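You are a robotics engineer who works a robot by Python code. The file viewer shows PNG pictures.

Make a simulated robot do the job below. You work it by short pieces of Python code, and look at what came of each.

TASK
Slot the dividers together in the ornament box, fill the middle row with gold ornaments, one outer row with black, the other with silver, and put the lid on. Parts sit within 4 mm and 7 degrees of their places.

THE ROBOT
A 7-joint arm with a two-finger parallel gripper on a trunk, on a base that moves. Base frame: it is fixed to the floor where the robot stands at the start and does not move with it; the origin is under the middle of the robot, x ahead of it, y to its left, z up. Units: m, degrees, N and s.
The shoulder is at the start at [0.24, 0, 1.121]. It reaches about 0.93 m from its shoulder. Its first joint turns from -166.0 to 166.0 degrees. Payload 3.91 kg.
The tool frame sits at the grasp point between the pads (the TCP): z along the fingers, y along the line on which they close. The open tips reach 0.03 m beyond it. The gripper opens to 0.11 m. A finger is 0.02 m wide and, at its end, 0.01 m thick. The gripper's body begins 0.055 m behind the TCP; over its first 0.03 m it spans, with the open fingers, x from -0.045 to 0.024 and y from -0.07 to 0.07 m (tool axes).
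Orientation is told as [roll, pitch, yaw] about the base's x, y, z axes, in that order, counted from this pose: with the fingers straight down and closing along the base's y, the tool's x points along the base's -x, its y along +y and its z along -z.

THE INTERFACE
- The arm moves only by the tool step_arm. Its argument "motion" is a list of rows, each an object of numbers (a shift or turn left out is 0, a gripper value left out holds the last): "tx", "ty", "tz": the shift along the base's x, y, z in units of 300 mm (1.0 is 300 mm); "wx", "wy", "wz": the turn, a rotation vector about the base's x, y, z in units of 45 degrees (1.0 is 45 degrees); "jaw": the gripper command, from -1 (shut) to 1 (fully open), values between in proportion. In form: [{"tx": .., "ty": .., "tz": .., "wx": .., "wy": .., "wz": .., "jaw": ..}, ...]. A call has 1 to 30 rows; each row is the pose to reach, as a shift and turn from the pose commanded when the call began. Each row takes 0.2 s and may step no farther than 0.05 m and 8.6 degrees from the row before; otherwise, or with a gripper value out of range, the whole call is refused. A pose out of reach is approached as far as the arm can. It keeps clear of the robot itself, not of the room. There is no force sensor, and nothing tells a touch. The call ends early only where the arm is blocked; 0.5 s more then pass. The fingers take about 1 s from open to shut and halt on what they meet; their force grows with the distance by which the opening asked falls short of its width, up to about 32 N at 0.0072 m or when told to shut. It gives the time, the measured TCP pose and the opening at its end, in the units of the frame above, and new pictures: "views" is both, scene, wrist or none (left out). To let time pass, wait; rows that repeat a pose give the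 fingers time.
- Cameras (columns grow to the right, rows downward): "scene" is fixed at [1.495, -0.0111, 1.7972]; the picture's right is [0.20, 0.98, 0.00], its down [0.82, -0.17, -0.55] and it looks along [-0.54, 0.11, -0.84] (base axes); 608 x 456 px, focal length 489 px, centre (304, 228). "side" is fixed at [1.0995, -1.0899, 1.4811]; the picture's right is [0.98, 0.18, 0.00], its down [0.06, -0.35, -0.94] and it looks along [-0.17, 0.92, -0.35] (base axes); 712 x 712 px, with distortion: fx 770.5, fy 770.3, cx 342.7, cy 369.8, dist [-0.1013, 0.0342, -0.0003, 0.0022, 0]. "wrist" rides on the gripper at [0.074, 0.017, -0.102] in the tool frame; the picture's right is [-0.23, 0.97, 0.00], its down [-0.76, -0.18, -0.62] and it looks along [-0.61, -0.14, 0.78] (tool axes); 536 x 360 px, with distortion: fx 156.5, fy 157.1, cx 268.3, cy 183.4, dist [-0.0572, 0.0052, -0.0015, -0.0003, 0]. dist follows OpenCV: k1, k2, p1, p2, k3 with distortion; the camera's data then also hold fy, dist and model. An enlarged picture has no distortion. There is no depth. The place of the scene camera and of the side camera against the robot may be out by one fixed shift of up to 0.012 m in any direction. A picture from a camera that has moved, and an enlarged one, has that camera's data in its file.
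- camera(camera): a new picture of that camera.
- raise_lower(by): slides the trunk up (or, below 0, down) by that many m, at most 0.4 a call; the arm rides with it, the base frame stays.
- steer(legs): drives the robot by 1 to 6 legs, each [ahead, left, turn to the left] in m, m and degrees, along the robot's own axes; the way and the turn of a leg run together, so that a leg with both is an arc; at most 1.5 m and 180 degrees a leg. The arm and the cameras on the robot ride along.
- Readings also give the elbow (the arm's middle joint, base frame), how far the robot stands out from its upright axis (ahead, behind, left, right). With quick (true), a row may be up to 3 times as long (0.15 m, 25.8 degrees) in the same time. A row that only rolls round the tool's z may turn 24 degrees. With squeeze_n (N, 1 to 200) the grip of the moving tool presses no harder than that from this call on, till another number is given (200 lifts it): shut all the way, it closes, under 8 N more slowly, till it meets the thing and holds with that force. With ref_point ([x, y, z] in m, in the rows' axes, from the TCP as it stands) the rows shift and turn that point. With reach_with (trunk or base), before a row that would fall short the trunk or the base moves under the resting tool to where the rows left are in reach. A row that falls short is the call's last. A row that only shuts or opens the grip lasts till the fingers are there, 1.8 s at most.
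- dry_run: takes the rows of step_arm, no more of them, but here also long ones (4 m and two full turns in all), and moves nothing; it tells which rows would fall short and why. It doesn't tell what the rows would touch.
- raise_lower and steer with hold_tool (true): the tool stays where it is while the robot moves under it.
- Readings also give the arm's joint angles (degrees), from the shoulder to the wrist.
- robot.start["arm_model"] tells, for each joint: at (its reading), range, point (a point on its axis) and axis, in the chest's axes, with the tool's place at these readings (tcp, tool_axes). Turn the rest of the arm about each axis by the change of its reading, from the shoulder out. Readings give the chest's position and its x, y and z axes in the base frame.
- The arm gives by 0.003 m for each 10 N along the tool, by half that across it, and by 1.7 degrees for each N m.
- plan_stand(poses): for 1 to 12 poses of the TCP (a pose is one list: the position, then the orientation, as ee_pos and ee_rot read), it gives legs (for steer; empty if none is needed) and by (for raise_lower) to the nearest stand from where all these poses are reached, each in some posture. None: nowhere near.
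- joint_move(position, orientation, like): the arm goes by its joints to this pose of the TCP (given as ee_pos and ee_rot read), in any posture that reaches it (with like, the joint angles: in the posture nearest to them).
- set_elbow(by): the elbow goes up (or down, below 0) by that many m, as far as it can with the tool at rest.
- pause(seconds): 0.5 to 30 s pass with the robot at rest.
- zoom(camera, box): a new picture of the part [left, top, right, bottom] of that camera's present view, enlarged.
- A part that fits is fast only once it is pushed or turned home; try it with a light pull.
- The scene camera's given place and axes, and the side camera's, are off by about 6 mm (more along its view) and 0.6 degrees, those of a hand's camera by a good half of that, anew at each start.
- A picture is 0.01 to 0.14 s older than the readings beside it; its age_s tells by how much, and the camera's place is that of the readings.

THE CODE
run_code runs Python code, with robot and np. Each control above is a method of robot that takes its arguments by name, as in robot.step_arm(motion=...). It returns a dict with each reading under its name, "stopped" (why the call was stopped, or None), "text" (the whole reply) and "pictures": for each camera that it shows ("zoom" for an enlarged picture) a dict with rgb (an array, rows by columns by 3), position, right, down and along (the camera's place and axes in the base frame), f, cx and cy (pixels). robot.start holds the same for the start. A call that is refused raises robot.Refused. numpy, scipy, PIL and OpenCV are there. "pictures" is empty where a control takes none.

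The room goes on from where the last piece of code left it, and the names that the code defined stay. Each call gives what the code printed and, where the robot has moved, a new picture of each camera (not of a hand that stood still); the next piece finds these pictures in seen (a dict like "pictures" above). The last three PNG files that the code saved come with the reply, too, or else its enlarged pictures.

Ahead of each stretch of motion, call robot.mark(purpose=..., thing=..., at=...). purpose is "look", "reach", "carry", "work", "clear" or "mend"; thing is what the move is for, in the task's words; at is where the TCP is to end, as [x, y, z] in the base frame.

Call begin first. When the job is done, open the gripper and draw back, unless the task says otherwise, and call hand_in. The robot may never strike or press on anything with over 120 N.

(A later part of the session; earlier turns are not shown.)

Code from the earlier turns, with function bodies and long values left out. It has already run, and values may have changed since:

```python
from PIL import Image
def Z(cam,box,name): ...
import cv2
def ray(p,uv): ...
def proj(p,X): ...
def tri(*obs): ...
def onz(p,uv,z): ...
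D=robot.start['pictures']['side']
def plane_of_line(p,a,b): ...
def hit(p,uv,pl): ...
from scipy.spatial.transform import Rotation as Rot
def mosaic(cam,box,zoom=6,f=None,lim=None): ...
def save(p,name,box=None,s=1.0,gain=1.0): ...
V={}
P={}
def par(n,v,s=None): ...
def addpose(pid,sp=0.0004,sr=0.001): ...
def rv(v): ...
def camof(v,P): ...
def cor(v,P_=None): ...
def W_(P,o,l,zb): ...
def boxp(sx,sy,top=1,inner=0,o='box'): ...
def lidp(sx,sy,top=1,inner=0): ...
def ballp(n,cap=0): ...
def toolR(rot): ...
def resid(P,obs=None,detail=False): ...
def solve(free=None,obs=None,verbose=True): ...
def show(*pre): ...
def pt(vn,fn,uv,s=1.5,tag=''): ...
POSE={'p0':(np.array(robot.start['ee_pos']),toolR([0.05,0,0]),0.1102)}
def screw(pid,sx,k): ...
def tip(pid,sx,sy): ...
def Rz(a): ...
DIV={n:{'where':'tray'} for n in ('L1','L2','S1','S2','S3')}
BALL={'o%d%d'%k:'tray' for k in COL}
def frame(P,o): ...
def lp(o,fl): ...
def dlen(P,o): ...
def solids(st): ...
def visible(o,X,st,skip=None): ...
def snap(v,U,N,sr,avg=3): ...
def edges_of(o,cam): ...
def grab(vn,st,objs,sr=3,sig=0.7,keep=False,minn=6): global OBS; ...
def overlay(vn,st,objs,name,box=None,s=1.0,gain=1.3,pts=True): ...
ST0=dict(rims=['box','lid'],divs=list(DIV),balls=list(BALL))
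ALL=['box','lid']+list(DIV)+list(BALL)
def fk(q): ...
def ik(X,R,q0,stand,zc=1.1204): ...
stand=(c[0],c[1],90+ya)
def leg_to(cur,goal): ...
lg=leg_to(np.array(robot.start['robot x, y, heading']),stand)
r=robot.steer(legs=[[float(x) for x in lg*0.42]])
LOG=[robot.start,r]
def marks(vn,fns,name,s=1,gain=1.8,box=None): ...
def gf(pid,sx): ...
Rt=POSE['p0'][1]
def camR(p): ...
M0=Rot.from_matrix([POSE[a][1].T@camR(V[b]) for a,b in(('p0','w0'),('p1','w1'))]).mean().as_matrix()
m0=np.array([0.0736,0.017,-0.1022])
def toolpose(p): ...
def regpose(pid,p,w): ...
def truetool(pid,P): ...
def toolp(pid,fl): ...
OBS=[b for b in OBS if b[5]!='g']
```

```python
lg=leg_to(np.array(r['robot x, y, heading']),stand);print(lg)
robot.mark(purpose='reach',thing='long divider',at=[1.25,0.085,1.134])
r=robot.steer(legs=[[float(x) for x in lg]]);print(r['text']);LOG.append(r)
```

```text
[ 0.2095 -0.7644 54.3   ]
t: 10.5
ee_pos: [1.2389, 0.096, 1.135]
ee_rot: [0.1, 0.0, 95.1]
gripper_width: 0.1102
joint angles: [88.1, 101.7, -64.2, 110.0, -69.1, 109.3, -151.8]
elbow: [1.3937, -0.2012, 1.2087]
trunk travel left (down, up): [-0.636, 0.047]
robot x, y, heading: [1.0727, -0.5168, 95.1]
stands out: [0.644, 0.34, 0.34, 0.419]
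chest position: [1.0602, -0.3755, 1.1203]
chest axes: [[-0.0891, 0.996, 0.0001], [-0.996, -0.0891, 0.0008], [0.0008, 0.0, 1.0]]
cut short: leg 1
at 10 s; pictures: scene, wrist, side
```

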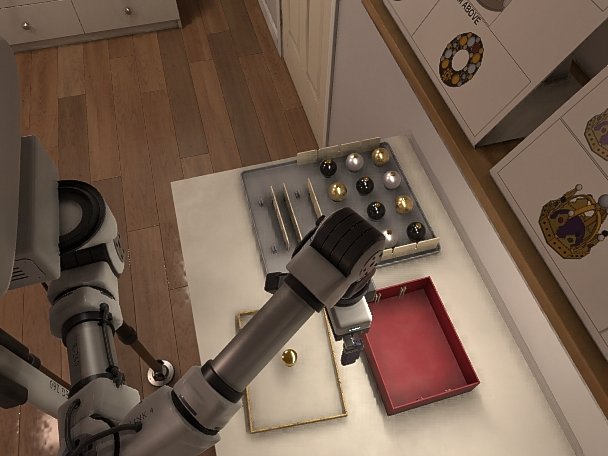

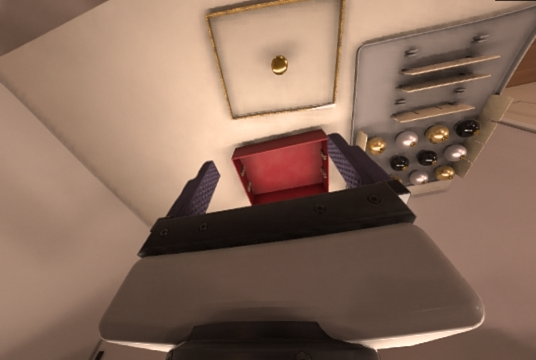

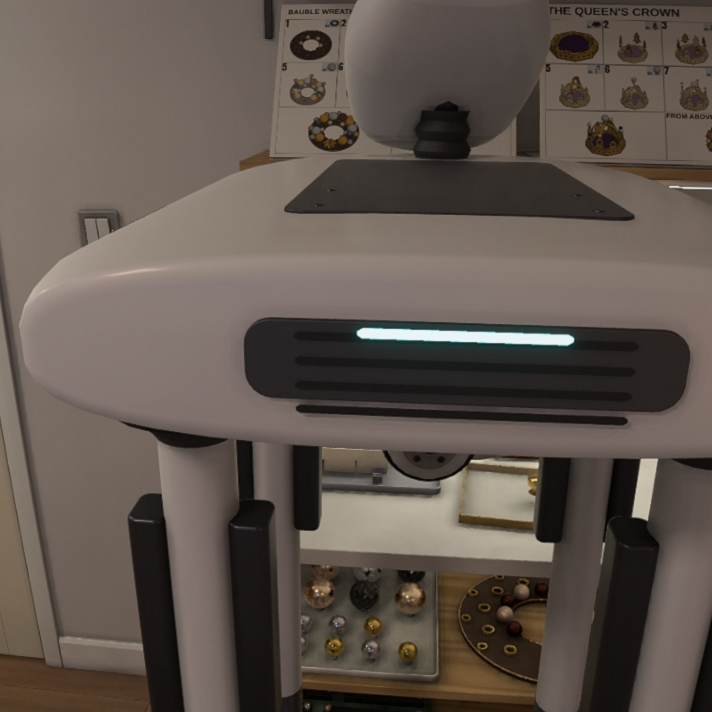

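```python
print(r['stopped'],[k for k in r])
V['w2']=mosaic('wrist',[195,0,520,215],zoom=5,f=700);V['w2']['pid']='p2';regpose('p2',V['w2'],0.1102)
print(POSE['p2'][0],Rot.from_matrix(POSE['p2'][1]@np.diag([-1,1,-1])).as_euler('xyz',True))
st=dict(ST0,pose='p2',wrist=1)
grab('w2',st,list(DIV)+list(BALL),5);solve();grab('w2',st,ALL,2.5);solve()
show('scene','wrist','z','b','l','d','L','g.','m.','p0','p1','p2')
overlay('w2',st,ALL,'m1',s=1.2)
```

```text
None ['stopped', 'text', 't', 'ee_pos', 'ee_rot', 'gripper_width', 'joint angles', 'elbow', 'trunk travel left (down, up)', 'robot x, y, heading', 'stands out', 'chest position', 'chest axes', 'cut short', 'pictures']
wrist 16 tiles (1150, 1715, 3) f 700
[1.2386 0.0973 1.1343] [ 0.1362  0.0884 95.0613]
cost 424.5878547469801 n 2718
cost 380.1502247244433 n 2754
scene.t0=1.92±0.97  scene.r0=-0.31±0.03  scene.t1=2.40±0.81  scene.r1=0.20±0.05  scene.t2=-12.76±1.22  scene.r2=-0.93±0.04
wrist.t0=-0.58±0.41  wrist.r0=0.31±0.05  wrist.t1=2.89±0.57  wrist.r1=-0.13±0.04  wrist.t2=-1.55±0.69  wrist.r2=0.31±0.05
zt=859.83±0.88
box.x=1221.47±0.53  box.y=264.82±0.54  box.a=4.92±0.06  bL=112.18±0.13  bW=84.58±0.12  bH=57.30±0.19  bt=2.59±0.08  bf=3.00±1.00  br=21.63±0.03  bz=21.78±0.25
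lid.x=1208.51±0.50  lid.y=29.61±0.47  lid.a=-0.99±0.06  lL=116.29±0.14  lW=88.68±0.12  lH=13.35±0.17  lt=2.86±0.07
dL=108.27±0.19  dS=80.74±0.13  dH=43.25±0.27  dt=1.12±0.07  dsl=2.00±1.00  dsd=21.00±2.00
L1.x=711.64±0.37  L1.y=242.43±0.44  L1.a=94.35±0.07  L2.x=1020.54±0.42  L2.y=288.52±0.50  L2.a=94.14±0.08  L1.rx=0.04±0.11  L2.rx=-0.03±0.11
g.xs=23.30±0.13  g.zs=-63.63±0.69  g.s1=25.19±0.10  g.s2=45.86±0.11  g.e=0.76±0.14  g.w=9.51±0.12  g.tip=30.28±0.67
m.t0=0.13±0.36  m.r0=-0.00±0.04  m.t1=0.08±0.38  m.r1=-0.02±0.05  m.t2=0.08±0.40  m.r2=-0.01±0.05
p0.t0=0.01±0.27  p0.r0=-0.03±0.03  p0.t1=0.05±0.26  p0.r1=0.02±0.03  p0.t2=-0.23±0.22  p0.r2=-0.02±0.03
p1.t0=-0.02±0.22  p1.r0=0.02±0.03  p1.t1=-0.05±0.21  p1.r1=0.01±0.03  p1.t2=0.31±0.20  p1.r2=0.01±0.03
p2.t0=-0.01±0.28  p2.r0=0.01±0.03  p2.t1=-0.02±0.28  p2.r1=0.01±0.03  p2.t2=-0.10±0.23  p2.r2=0.01±0.03
at 10 s; pictures: none, as the robot has not moved
```

View /workdir/runs/start0/m1.png

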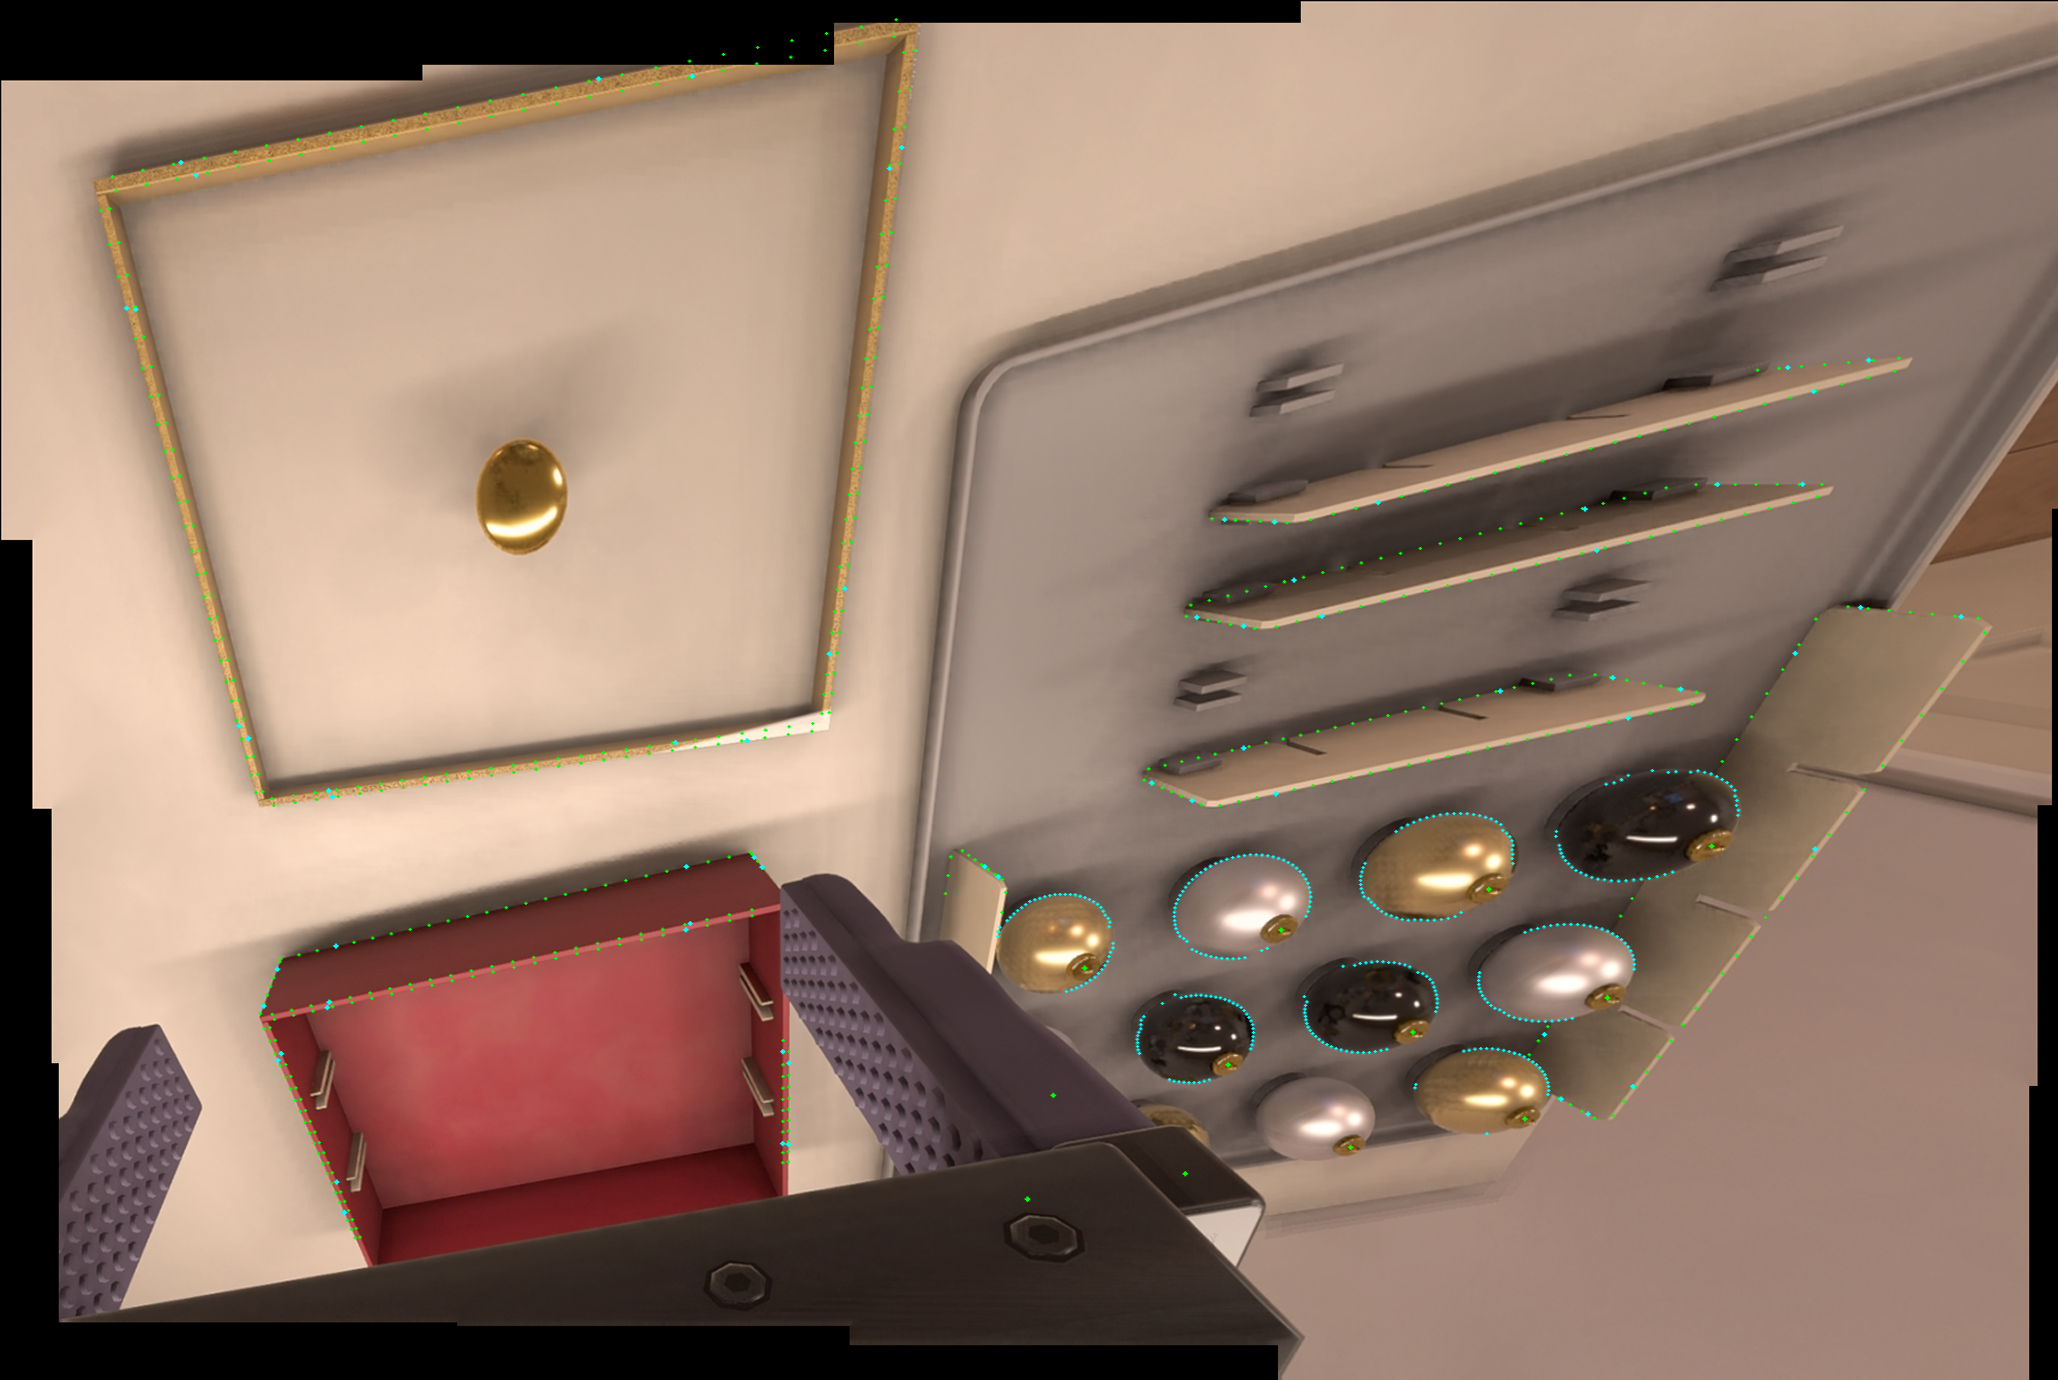

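```python
def loc(o,X):
    c,R=frame(P,o);return (X-c)@R
def onface(vn,uv,o,axis,val):
    c,R=frame(P,o);return loc(o,hit(cor(V[vn]),uv,(c+R[:,axis]*val,R[:,axis])))*1000
for uv in [(559,513),(570,514),(749,523),(761,523),(558,575),(552,582),(571,577),(576,584),(382,444),(388,439)]: print('S1',uv,onface('sd0',uv,'S1',1,-P['dt']))
for uv in [(827,802),(836,800),(970,768),(979,766),(1113,734),(1121,732)]: print('L2',uv,onface('sc0',uv,'L2',1,-P['dt']))
pt('sc0',boxp(-1,1,0,1),(1162,974),1.5);pt('sd0',boxp(1,1,0,1),(1300+819,294),1.5);pt('w2',boxp(1,1,0,1),(383/1.2,1208/1.2),1.5);pt('w2',boxp(-1,1,0,1),(754/1.2,1144/1.2),1.5)
solve(['bf']);show('bf')
for uv in [(868,1064),(875,1062),(886,1060),(893,1058),(1015,1026),(1022,1024),(1033,1022),(1040,1020)]: print('guide',uv,onface('sc0',uv,'box',2,P['bf']))
for uv in [(847,245),(853,256),(884,317),(890,329)]: print('guide top',uv,onface('sd0',(uv[0]+1300,uv[1]),'box',0,P['bL']-P['bt']-0.005))
print('wrist top',hit(cor(D),(66,183),(np.array([0.595,-0.218,0]),np.array([0,1.,0]))))
print('light',hit(cor(D),(500,184),(np.array([1.1,0.32,0]),np.array([-0.08,1.,0]))))
save(V['sc0'],'m1',box=[850,940,1080,1080],s=5,gain=1.5);save(V['sc0'],'m2',box=[1100,1540,1340,1660],s=5,gain=1.5)
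```

```text
S1 (559, 513) [-29.1582  -1.1151  22.5553]
S1 (570, 514) [-25.9629  -1.1151  22.406 ]
S1 (749, 523) [25.8417 -1.1151 22.3117]
S1 (761, 523) [29.2991 -1.1151 22.4983]
S1 (558, 575) [-29.5863  -1.1151   2.5291]
S1 (552, 582) [-31.357   -1.1151   0.1587]
S1 (571, 577) [-25.7914  -1.1151   2.0908]
S1 (576, 584) [-24.3432  -1.1151  -0.1004]
S1 (382, 444) [-80.3958  -1.1151  41.9165]
S1 (388, 439) [-78.6144  -1.1151  43.6008]
L2 (827, 802) [-57.0529  -1.1151  20.8645]
L2 (836, 800) [-53.5762  -1.1151  20.7733]
L2 (970, 768) [-1.6434 -1.1151 21.1725]
L2 (979, 766) [ 1.8919 -1.1151 21.0807]
L2 (1113, 734) [54.6245 -1.1151 21.4853]
L2 (1121, 732) [57.7808 -1.1151 21.5814]
cost 360.9078698885392 n 2655
bf=3.80±0.41
guide (868, 1064) [-104.8589  -31.815     3.7955]
guide (875, 1062) [-104.9128  -29.1658    3.7955]
guide (886, 1060) [-104.587   -25.1519    3.7955]
guide (893, 1058) [-104.6408  -22.4974    3.7955]
guide (1015, 1026) [-104.5521   23.7268    3.7955]
guide (1022, 1024) [-104.6063   26.4229    3.7955]
guide (1033, 1022) [-104.2775   30.4962    3.7955]
guide (1040, 1020) [-104.3317   33.1978    3.7955]
guide top (847, 245) [104.5868  32.5411  43.1235]
guide top (853, 256) [104.5868  23.3871  43.3162]
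guide top (884, 317) [104.5868 -22.844   43.1528]
guide top (890, 329) [104.5868 -31.5013  43.0705]
wrist top [ 0.6006 -0.218   1.373 ]
light [1.1222 0.3218 1.3183]
at 10 s; pictures: m1.png, m2.png
```

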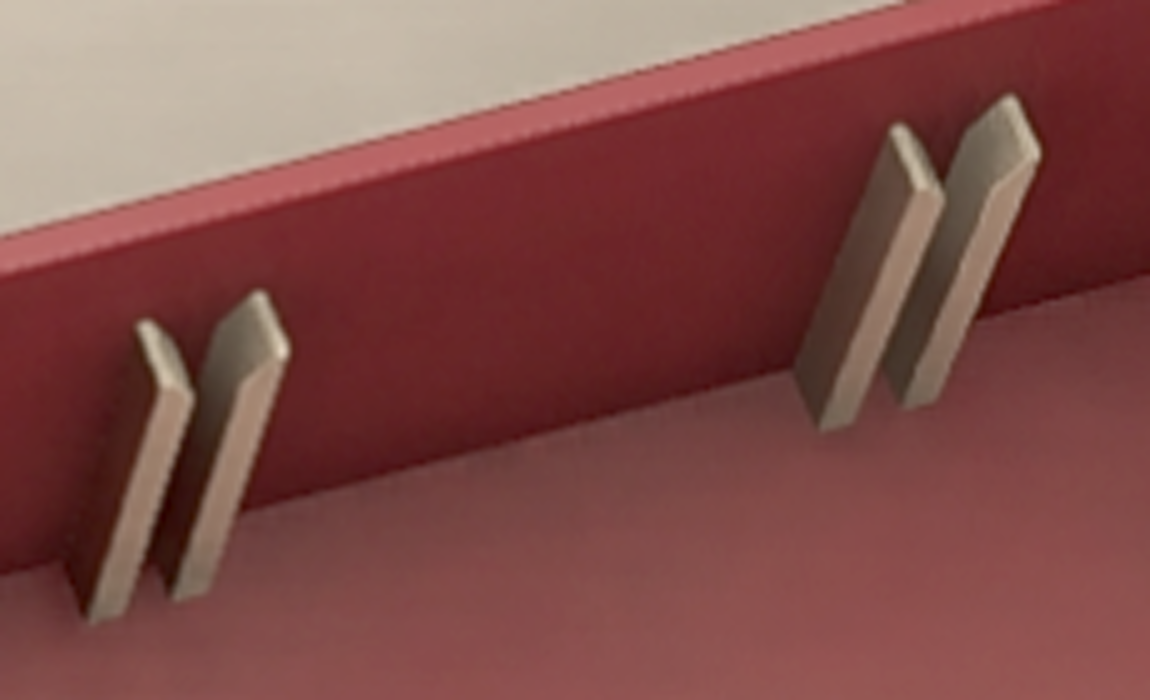

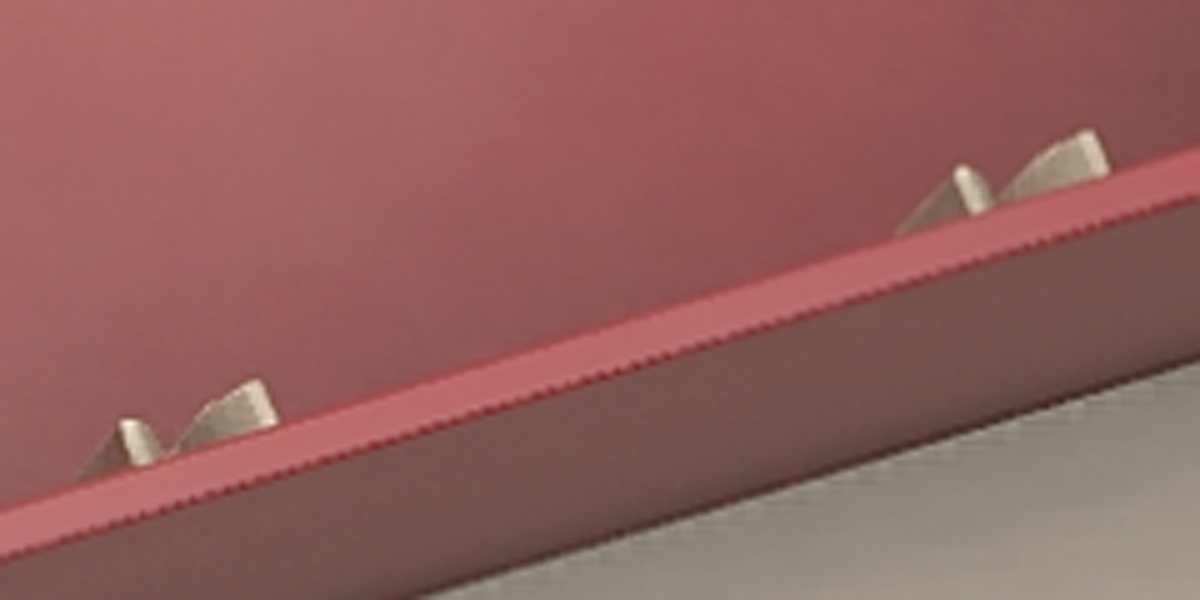

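```python
P['pitch']=0.0554
from scipy.spatial.transform import Slerp
def eul(R): return Rot.from_matrix(R@np.diag([-1.,1,-1])).as_euler('xyz',True)
def now():
    p=robot.camera(camera='wrist')['pictures']['wrist'];X,R=toolpose(p)
    return X+R@np.array([P[f'm.t{i}'] for i in range(3)]),R@rv([P[f'm.r{i}'] for i in range(3)])
CMD={};CMD['X'],CMD['R']=now();CMD['w']=0.11
def WP(X,yaw=None,w=None,v=0.2,blend=0.03,R=None,hold=0):
    return dict(X=np.array(X,float),R=R if R is not None else (None if yaw is None else toolR([0,0,yaw])),w=w,v=v,blend=blend,hold=hold)
def plan(wps,start=None,acc=0.5,wmax=40.):
    "rounded polyline -> rows; v is the speed on the way to each point"
    s=start or CMD;pts=[dict(X=s['X'],R=s['R'],w=s['w'],v=0.2,blend=0,hold=0)]
    for p in wps:
        p=dict(p)
        if p['R'] is None:p['R']=pts[-1]['R']
        if p['w'] is None:p['w']=pts[-1]['w']
        pts.append(p)
    Q=np.array([np.r_[p['X'],Rot.from_matrix(p['R']@s['R'].T).as_rotvec(),p['w']] for p in pts])
    Ls=np.linalg.norm(np.diff(Q[:,:3],axis=0),axis=1);dense=[Q[0]];vel=[pts[1]['v']]
    for i in range(1,len(Q)):
        a=dense[-1].copy()
        b=0 if i==len(Q)-1 else min(pts[i]['blend'],0.5*Ls[i-1] if i>1 else 0.9*Ls[i-1],0.5*Ls[i] if i<len(Q)-2 else 0.9*Ls[i])
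        e=Q[i]+(Q[i-1]-Q[i])*(b/Ls[i-1] if b>0 else 0)
        for t in np.linspace(0,1,61)[1:]: dense.append(a+(e-a)*t);vel.append(pts[i]['v'])
        if b>0:
            g=Q[i]+(Q[i+1]-Q[i])*b/Ls[i]
            for t in np.linspace(0,1,31)[1:]: dense.append((1-t)**2*e+2*t*(1-t)*Q[i]+t*t*g);vel.append(pts[i]['v']*(1-t)+pts[i+1]['v']*t)
    Dn=np.array(dense);d=np.diff(Dn,axis=0);vel=np.array(vel)
    ds=np.maximum(np.maximum(np.linalg.norm(d[:,:3],axis=1),np.degrees(np.linalg.norm(d[:,3:6],axis=1))/wmax*vel[1:]),1e-7)
    vv=vel.copy();vv[0]=vv[-1]=0.008
    for i in range(1,len(vv)): vv[i]=min(vv[i],np.sqrt(vv[i-1]**2+2*acc*ds[i-1]))
    for i in range(len(vv)-2,-1,-1): vv[i]=min(vv[i],np.sqrt(vv[i+1]**2+2*acc*ds[i]))
    T=np.r_[0,np.cumsum(2*ds/(vv[1:]+vv[:-1]))];n=max(1,int(np.ceil(T[-1]/0.2-0.05)))
    tt=np.linspace(0,T[-1],n+1)[1:];A=np.stack([np.interp(tt,T,Dn[:,k]) for k in range(7)],1)
    rows=[dict(tx=float((a[0]-s['X'][0])/.3),ty=float((a[1]-s['X'][1])/.3),tz=float((a[2]-s['X'][2])/.3),wx=float(a[3]/(np.pi/4)),wy=float(a[4]/(np.pi/4)),wz=float(a[5]/(np.pi/4)),jaw=float(np.clip(a[6]/0.055-1,-1,1))) for a in A]
    return rows,pts[-1]
TR=[]
def run(rows,end,**kw):
    r=robot.step_arm(motion=rows,**kw);LOG.append(r)
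    CMD.update(X=end['X'].copy(),R=end['R'].copy(),w=end['w'])
    X,R=now();er=np.degrees(Rot.from_matrix(R@CMD['R'].T).as_rotvec());TR.append((CMD['X'].copy(),X-CMD['X'],er,r['joint angles']))
    print(f"t={r['t']} rows={len(rows)} X={X} rot={eul(R).round(2)} err mm={((X-CMD['X'])*1e3).round(1)} deg={er.round(2)} w={r['gripper_width']} ee={r['ee_pos']} q={r['joint angles']} elbow={r['elbow']} chest z={r['chest position'][2]}")
    extra=[l for l in r['text'].split('\n') if l.split(':')[0] not in('t','ee_pos','ee_rot','gripper_width','joint angles','elbow','trunk travel left (down, up)','robot x, y, heading','stands out','chest position','chest axes')]
    if r['stopped'] or extra: print('!!',r['stopped'],extra)
    if r['stopped']: raise RuntimeError('stopped')
    return r
def go(wps,then=None,**kw):
    rows,end=plan(wps)
    if then is not None:
        rows.append(dict(rows[-1],jaw=float(np.clip(then/0.055-1,-1,1))));end=dict(end,w=then)
    return run(rows,end,**kw)
def mark(p,t,X): robot.mark(purpose=p,thing=t,at=[float(round(x,4)) for x in X])
ZTOP=P['zt']+P['tf']+P['dH'];print(ZTOP)
g=np.array([P['L2.x'],P['L2.y'],ZTOP+0.015]);yw=np.degrees(P['L2.a'])
wps=[WP([1.10,0.21,1.01],w=0.03,blend=0.08),WP(g+[0,0,0.032],yw,w=0.012)]
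rows,end=plan(wps);print(len(rows));print(robot.dry_run(motion=rows)['text'])
mark('reach','long divider',g);r=go(wps)
```

```text
0.9071751548510884
11
every row is in reach
t=13.3 rows=11 X=[1.0195 0.2886 0.9543] rot=[ 0.12 -0.14 94.2 ] err mm=[-1.1  0.1  0.2] deg=[0.13 0.13 0.06] w=0.0169 ee=[1.0194, 0.2884, 0.9534] q=[46.1, 97.3, -91.8, 88.2, -82.7, 88.4, -137.2] elbow=[1.2595, 0.0173, 1.1657] chest z=1.1204
!! None ["joints allow a turn about the tool's z of: [320.0, -30.0]"]
at 13 s; pictures: scene, wrist, side
```

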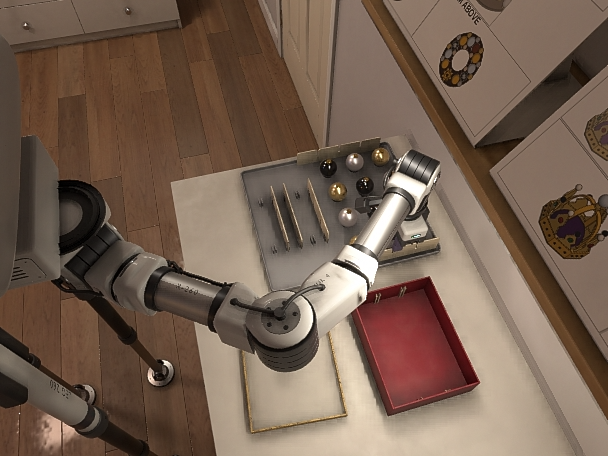

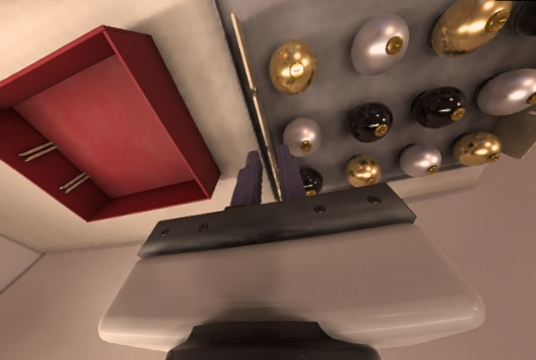

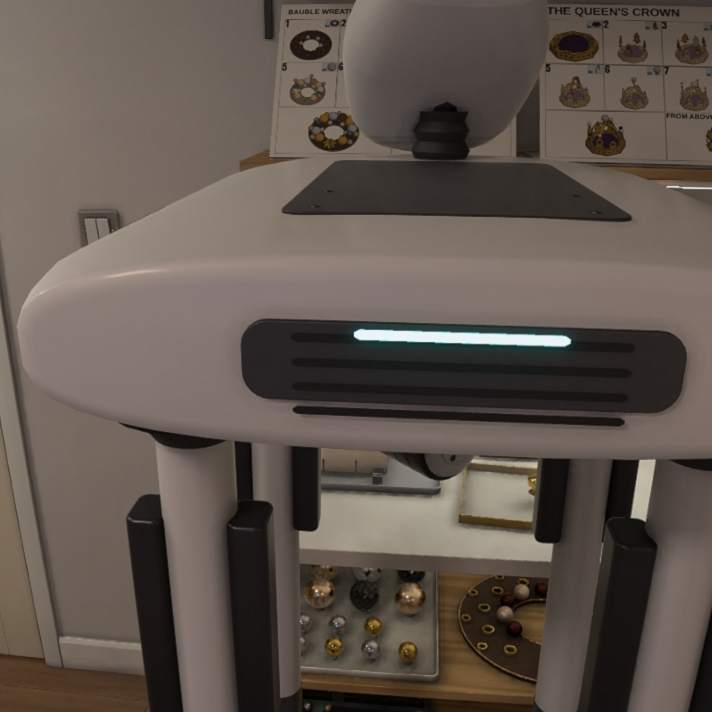

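```python
def wview(vn,pid,box,w,zoom=4,f=620):
    V[vn]=mosaic('wrist',box,zoom=zoom,f=f);V[vn]['pid']=pid;regpose(pid,V[vn],w)
print(robot.camera(camera='wrist')['text'])
wview('w3','p3',[20,0,500,225],0.012)
st=dict(ST0,pose='p3',wrist=1)
ob3=['box','L2']+list(BALL)
grab('w3',st,ob3,4);solve();grab('w3',st,ob3,2.5);solve()
show('wrist','z','b','d','L','m.','p3')
overlay('w3',st,ob3,'m1',s=0.85)
marks('w3',{f't{a}{b}':tip('p3',a,b) for a in(-1,1) for b in(-1,1)},'m2',s=3,box=[int(V['w3']['cx'])-200,int(V['w3']['cy'])-250,int(V['w3']['cx'])+250,int(V['w3']['cy'])+110])
```

```text
taken
wrist 15 tiles (1062, 2254, 3) f 620
cost 478.16435315353647 n 3329
cost 436.676387683 n 3324
wrist.t0=-0.48±0.35  wrist.r0=0.29±0.04  wrist.t1=2.78±0.56  wrist.r1=-0.17±0.03  wrist.t2=-1.74±0.66  wrist.r2=0.31±0.04
zt=859.61±0.84
box.x=1221.76±0.45  box.y=264.91±0.49  box.a=4.91±0.05  bL=112.25±0.10  bW=84.61±0.09  bH=57.28±0.17  bt=2.61±0.05  bf=3.78±0.44  br=21.66±0.03  bz=21.80±0.25
dL=108.32±0.17  dS=80.77±0.11  dH=43.32±0.26  dt=1.10±0.06  dsl=2.00±1.00  dsd=21.00±2.00
L1.x=711.73±0.29  L1.y=242.63±0.35  L1.a=94.32±0.07  L2.x=1020.78±0.36  L2.y=288.64±0.43  L2.a=94.14±0.07  L1.rx=0.04±0.11  L2.rx=-0.03±0.11
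m.t0=0.21±0.33  m.r0=0.01±0.04  m.t1=0.12±0.34  m.r1=-0.02±0.05  m.t2=0.08±0.40  m.r2=-0.00±0.05
p3.t0=-0.14±0.24  p3.r0=-0.00±0.03  p3.t1=-0.08±0.25  p3.r1=-0.02±0.03  p3.t2=0.07±0.22  p3.r2=-0.01±0.02
w3 t-1-1 [563.1 549.5]; w3 t-11 [718.8 517.5]; w3 t1-1 [504.2 350.9]; w3 t11 [671.5 313.7];
at 13 s; pictures: m1.png, m2.png
```

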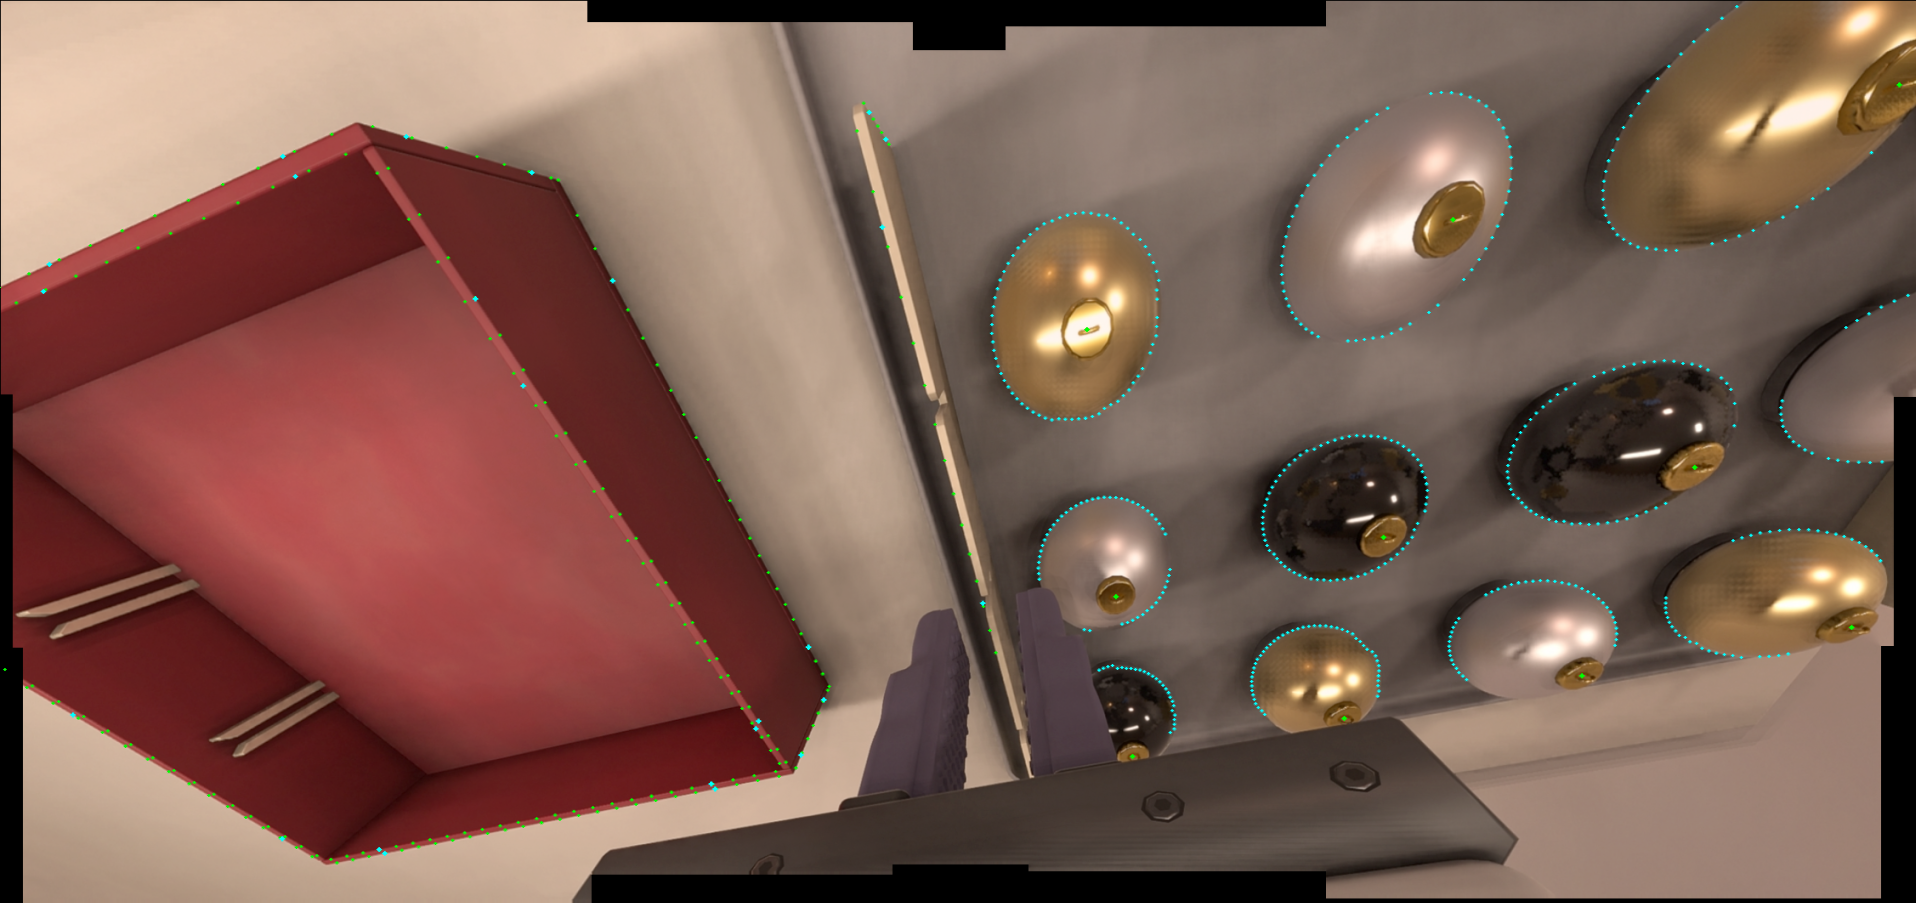

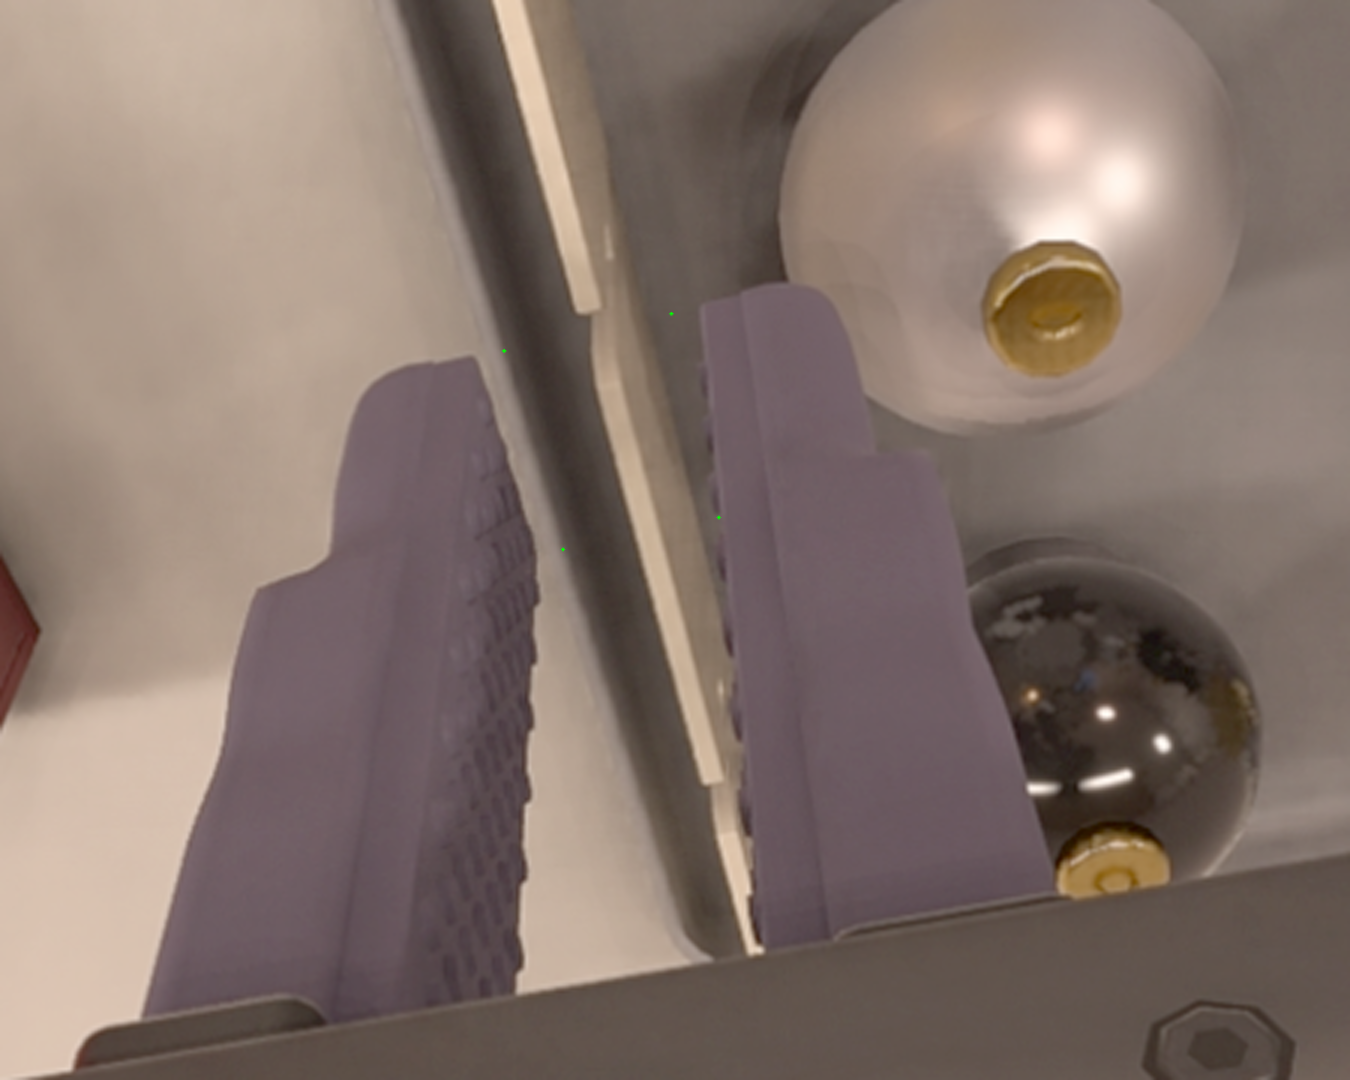

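```python
print([round((x['jaw']+1)*55,1) for x in rows])
print('ball in L2 frame',loc('L2',ballp('o31')(P)))
_plan=plan
def plan(wps,start=None,**kw):
    "as before, but the opening is ordered in one step, where its stretch of the path begins"
    rows,end=_plan(wps,start,**kw)
    s=start or CMD;ws=[s['w']]+[p['w'] for p in wps if p['w'] is not None]
    ws=[w for i,w in enumerate(ws) if i==0 or w!=ws[i-1]];k=0
    for x in rows:
        w=(x['jaw']+1)*0.055
        if k<len(ws)-1 and (w-ws[k])/(ws[k+1]-ws[k])>0.02: k+=1
        x['jaw']=float(np.clip(ws[k]/0.055-1,-1,1))
    rows[-1]['jaw']=float(np.clip(ws[-1]/0.055-1,-1,1))
    return rows,end
def aim(X,R,pid=None):
    "commanded pose that should give the true pose X,R, from the last tracking error"
    Xm,Rm=truetool(pid,P) if pid else now()
    return X+CMD['X']-Xm,R@Rm.T@CMD['R']
g=np.array([P['L2.x'],P['L2.y'],P['zt']+P['tf']+P['dH']+0.015]);Rg=toolR([0,0,np.degrees(P['L2.a'])])
Xc,Rc=aim(g,Rg,'p3')
r=go([WP(Xc+[0,0,0.02],R=Rc,w=0.0085,v=0.04,blend=0.005),WP(Xc,v=0.04)])
print(g)
z=Z('wrist',[215,115,335,205],'m1')
```

```text
[106.1, 95.8, 81.9, 68.0, 54.2, 42.1, 31.9, 23.7, 17.6, 13.5, 12.0]
ball in L2 frame [0.0051 0.0395 0.0218]
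t=14.9 rows=5 X=[1.0224 0.2882 0.9209] rot=[-0.26  0.11 94.08] err mm=[ 0.4 -0.5 -0.9] deg=[ 0.04 -0.17 -0.01] w=0.0094 ee=[1.0205, 0.2884, 0.9218] q=[46.0, 95.0, -94.2, 88.2, -85.0, 86.1, -137.2] elbow=[1.2605, 0.0216, 1.1493] chest z=1.1204
!! None ["joints allow a turn about the tool's z of: [320.0, -30.0]"]
[1.0208 0.2886 0.922 ]
m1 (357, 536, 3) {'position': array([1.0103, 0.214 , 1.0233]), 'right': array([-0.9876,  0.157 , -0.005 ]), 'down': array([0.1197, 0.7733, 0.6227]), 'along': array([ 0.1017,  0.6144, -0.7825]), 'f': 612.4, 'cx': 240.6, 'cy': 271.6, 'age_s': 0.014}
at 15 s; pictures: scene, wrist, side, m1.png
```

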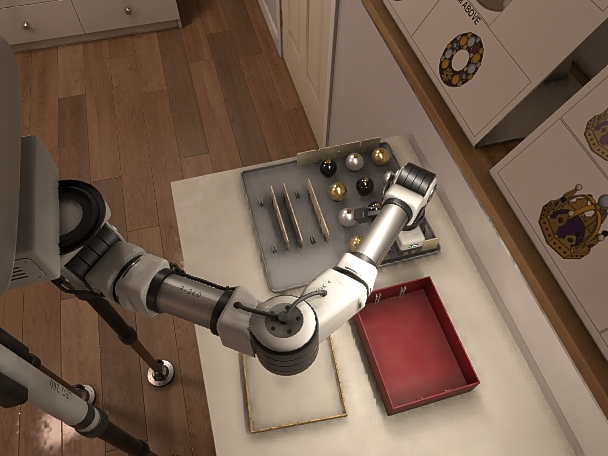

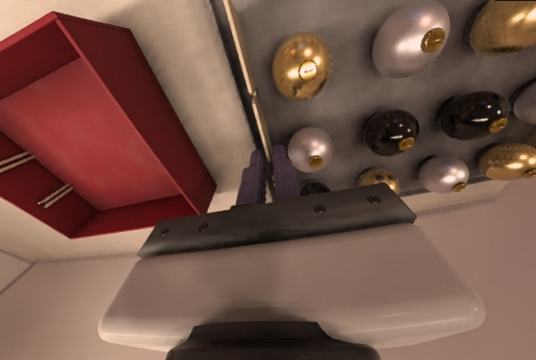

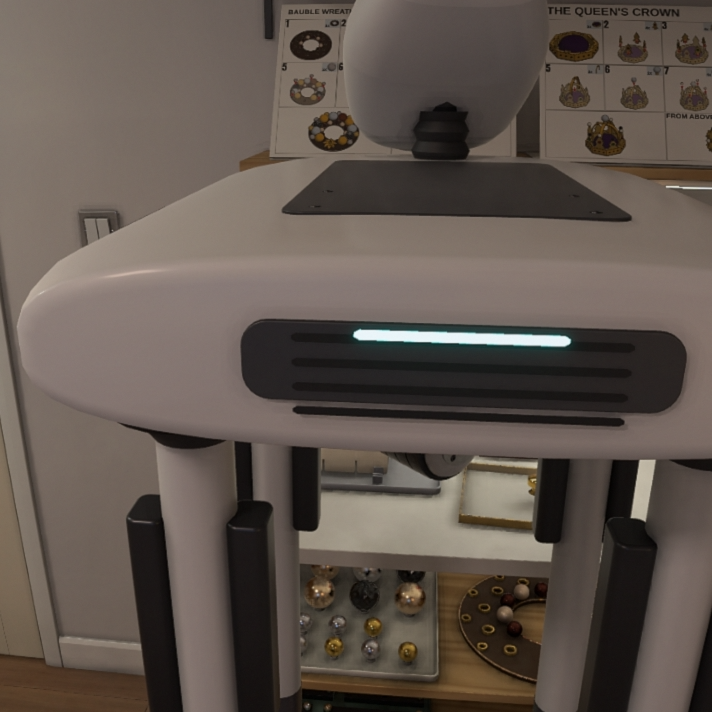

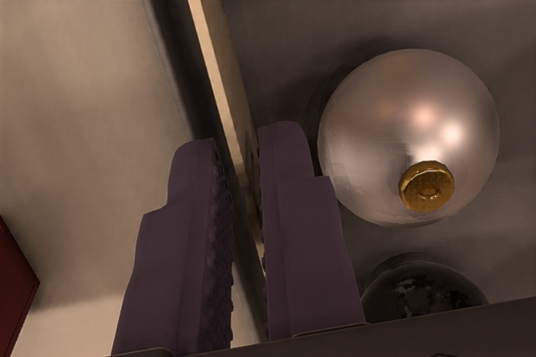

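```python
def posefit(vn,pid,st,objs,extra=(),srs=(6,2.5),sp=0.001,sr_=0.003):
    addpose(pid,sp,sr_);free=[f'{pid}.{a}{i}' for a in 'tr' for i in range(3)]+list(extra)
    for sr in srs:
        new=grab(vn,st,objs,sr);solve(free,[b for b in OBS if b[1]==vn],verbose=False)
    rr=resid(P,[b for b in OBS if b[1]==vn]);X,R=truetool(pid,P)
    print(pid,'fit n',len(rr),'rms',np.sqrt(np.mean(rr**2)).round(2),'X',X,'rot',eul(R).round(2),'err vs cmd',((X-CMD['X'])*1e3).round(1),np.degrees(Rot.from_matrix(R@CMD['R'].T).as_rotvec()).round(2));show(pid+'.')
print(now()[0],now()[0])
wview('w4','p4',[60,0,460,225],0.0094)
st=dict(ST0,pose='p4',wrist=1)
posefit('w4','p4',st,['box']+list(BALL))
overlay('w4',st,ob3,'m1',s=0.85)
```

```text
[1.0224 0.2882 0.9209] [1.0224 0.2882 0.9209]
wrist 12 tiles (1038, 1882, 3) f 620
p4 fit n 295 rms 0.37 X [1.0215 0.289  0.9214] rot [-0.16  0.03 94.15] err vs cmd [-0.5  0.3 -0.4] [ 0.12 -0.07  0.05]
p4.t0=-0.60±0.19  p4.r0=0.08±0.06  p4.t1=0.65±0.17  p4.r1=0.10±0.06  p4.t2=0.37±0.08  p4.r2=0.06±0.02
at 15 s; pictures: m1.png
```

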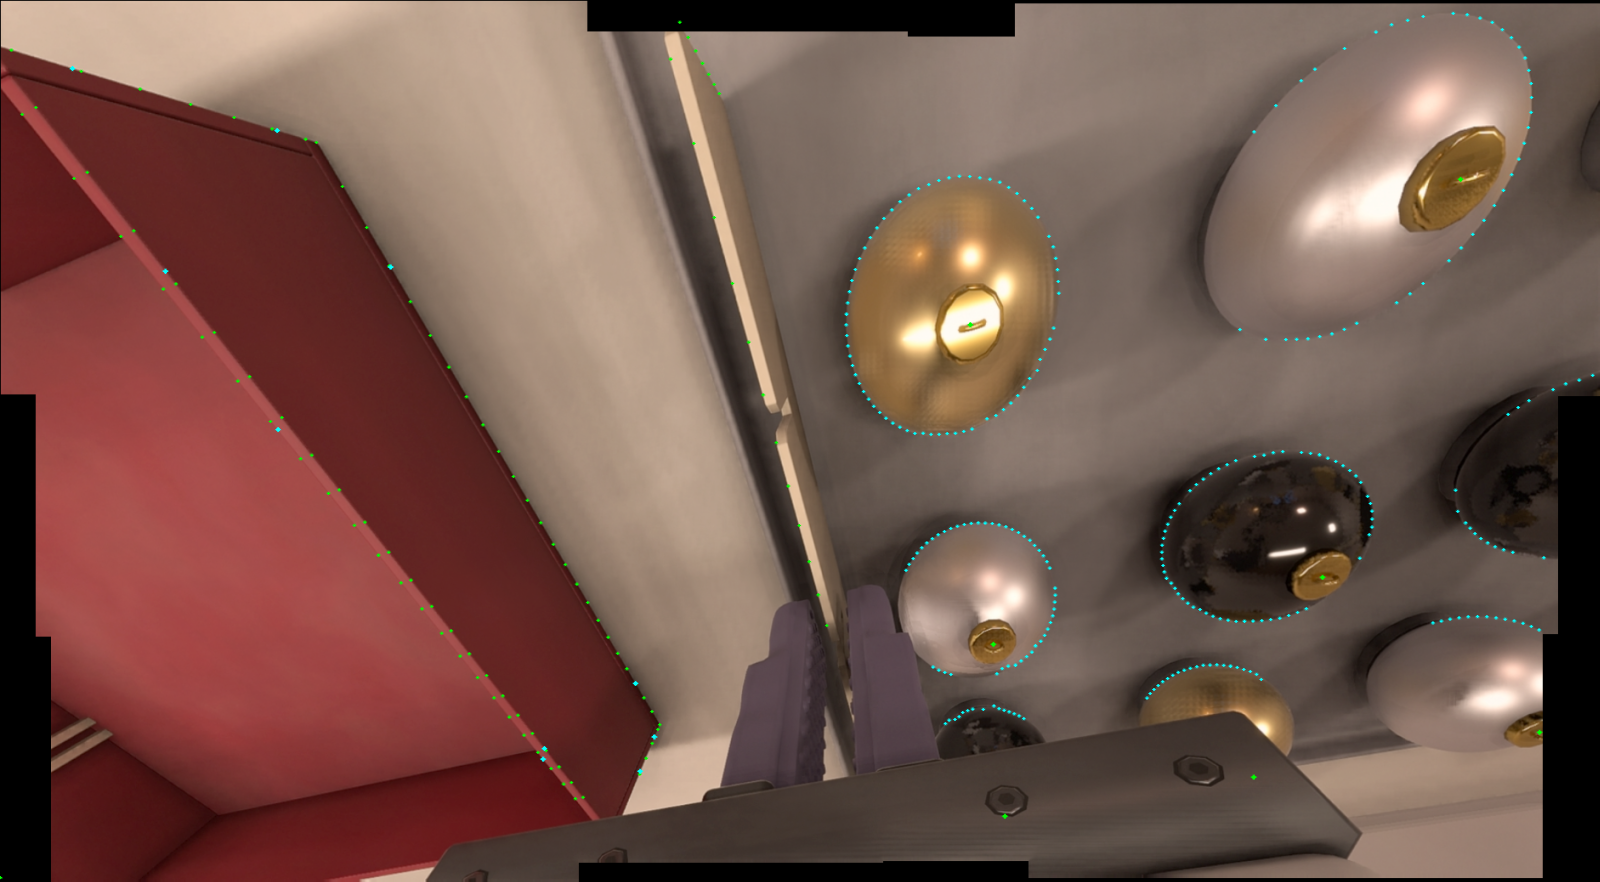

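```python
_run=run
def run(rows,end,**kw):
    r=robot.step_arm(motion=rows,**kw);LOG.append(r)
    CMD.update(X=end['X'].copy(),R=end['R'].copy(),w=end['w'])
    X,R=now();er=np.degrees(Rot.from_matrix(R@CMD['R'].T).as_rotvec());TR.append((CMD['X'].copy(),X-CMD['X'],er,r['joint angles'],np.array(r['ee_pos'])-CMD['X']))
    print(f"t={r['t']} n={len(rows)} cmd={CMD['X']} cam-cmd={((X-CMD['X'])*1e3).round(1)} ee-cmd={((r['ee_pos']-CMD['X'])*1e3).round(1)} deg={er.round(2)} w={r['gripper_width']} q={np.round(r['joint angles']).astype(int)} elb={r['elbow'][2]} ch={r['chest position'][2]}")
    extra=[l for l in r['text'].split('\n') if l.split(':')[0] not in('t','ee_pos','ee_rot','gripper_width','joint angles','elbow','trunk travel left (down, up)','robot x, y, heading','stands out','chest position','chest axes',"joints allow a turn about the tool's z of")]
    if r['stopped'] or extra: print('!!',r['stopped'],extra)
    if r['stopped']: raise RuntimeError('stopped')
    return r
def jaw(w,**kw): return run([dict(jaw=float(np.clip(w/0.055-1,-1,1)))],dict(CMD,w=w),**kw)
def boxpt(u,v,z): return W_(P,'box',(u,v,0),0)*[1,1,0]+[0,0,z]
Xg,Rg=truetool('p4',P);c,Rd=frame(P,'L2');print('divider in tool',Rg.T@(c-Xg))
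r=jaw(0)
assert 0.0002<r['gripper_width']<0.005,r['gripper_width']
ya=np.degrees(P['box.a']);H=boxpt(0,P['pitch']/2,0.981)
mark('carry','long divider',boxpt(0,P['pitch']/2,0.9215))
r=go([WP(CMD['X']+[0,0,0.082],v=0.12,blend=0.02),WP(H+[0,0,0.02],ya,blend=0.012),WP(H,v=0.06)])
```

```text
divider in tool [0.0003 0.0009 0.0577]
t=15.5 n=1 cmd=[1.022  0.2887 0.9218] cam-cmd=[ 0.4 -0.5 -0.8] ee-cmd=[-1.5 -0.2  0.1] deg=[ 0.05 -0.16 -0.01] w=0.0016 q=[  46   95  -94   88  -85   86 -137] elb=1.1493 ch=1.1204
t=19.1 n=16 cmd=[1.2195 0.2918 0.981 ] cam-cmd=[-1.3  0.5 -0.9] ee-cmd=[-0.8 -0.7  0.7] deg=[-0.1   0.09  0.17] w=0.0016 q=[ 62 102 -94  80 -77  88 -72] elb=1.1919 ch=1.1204
at 19 s; pictures: scene, wrist, side
```

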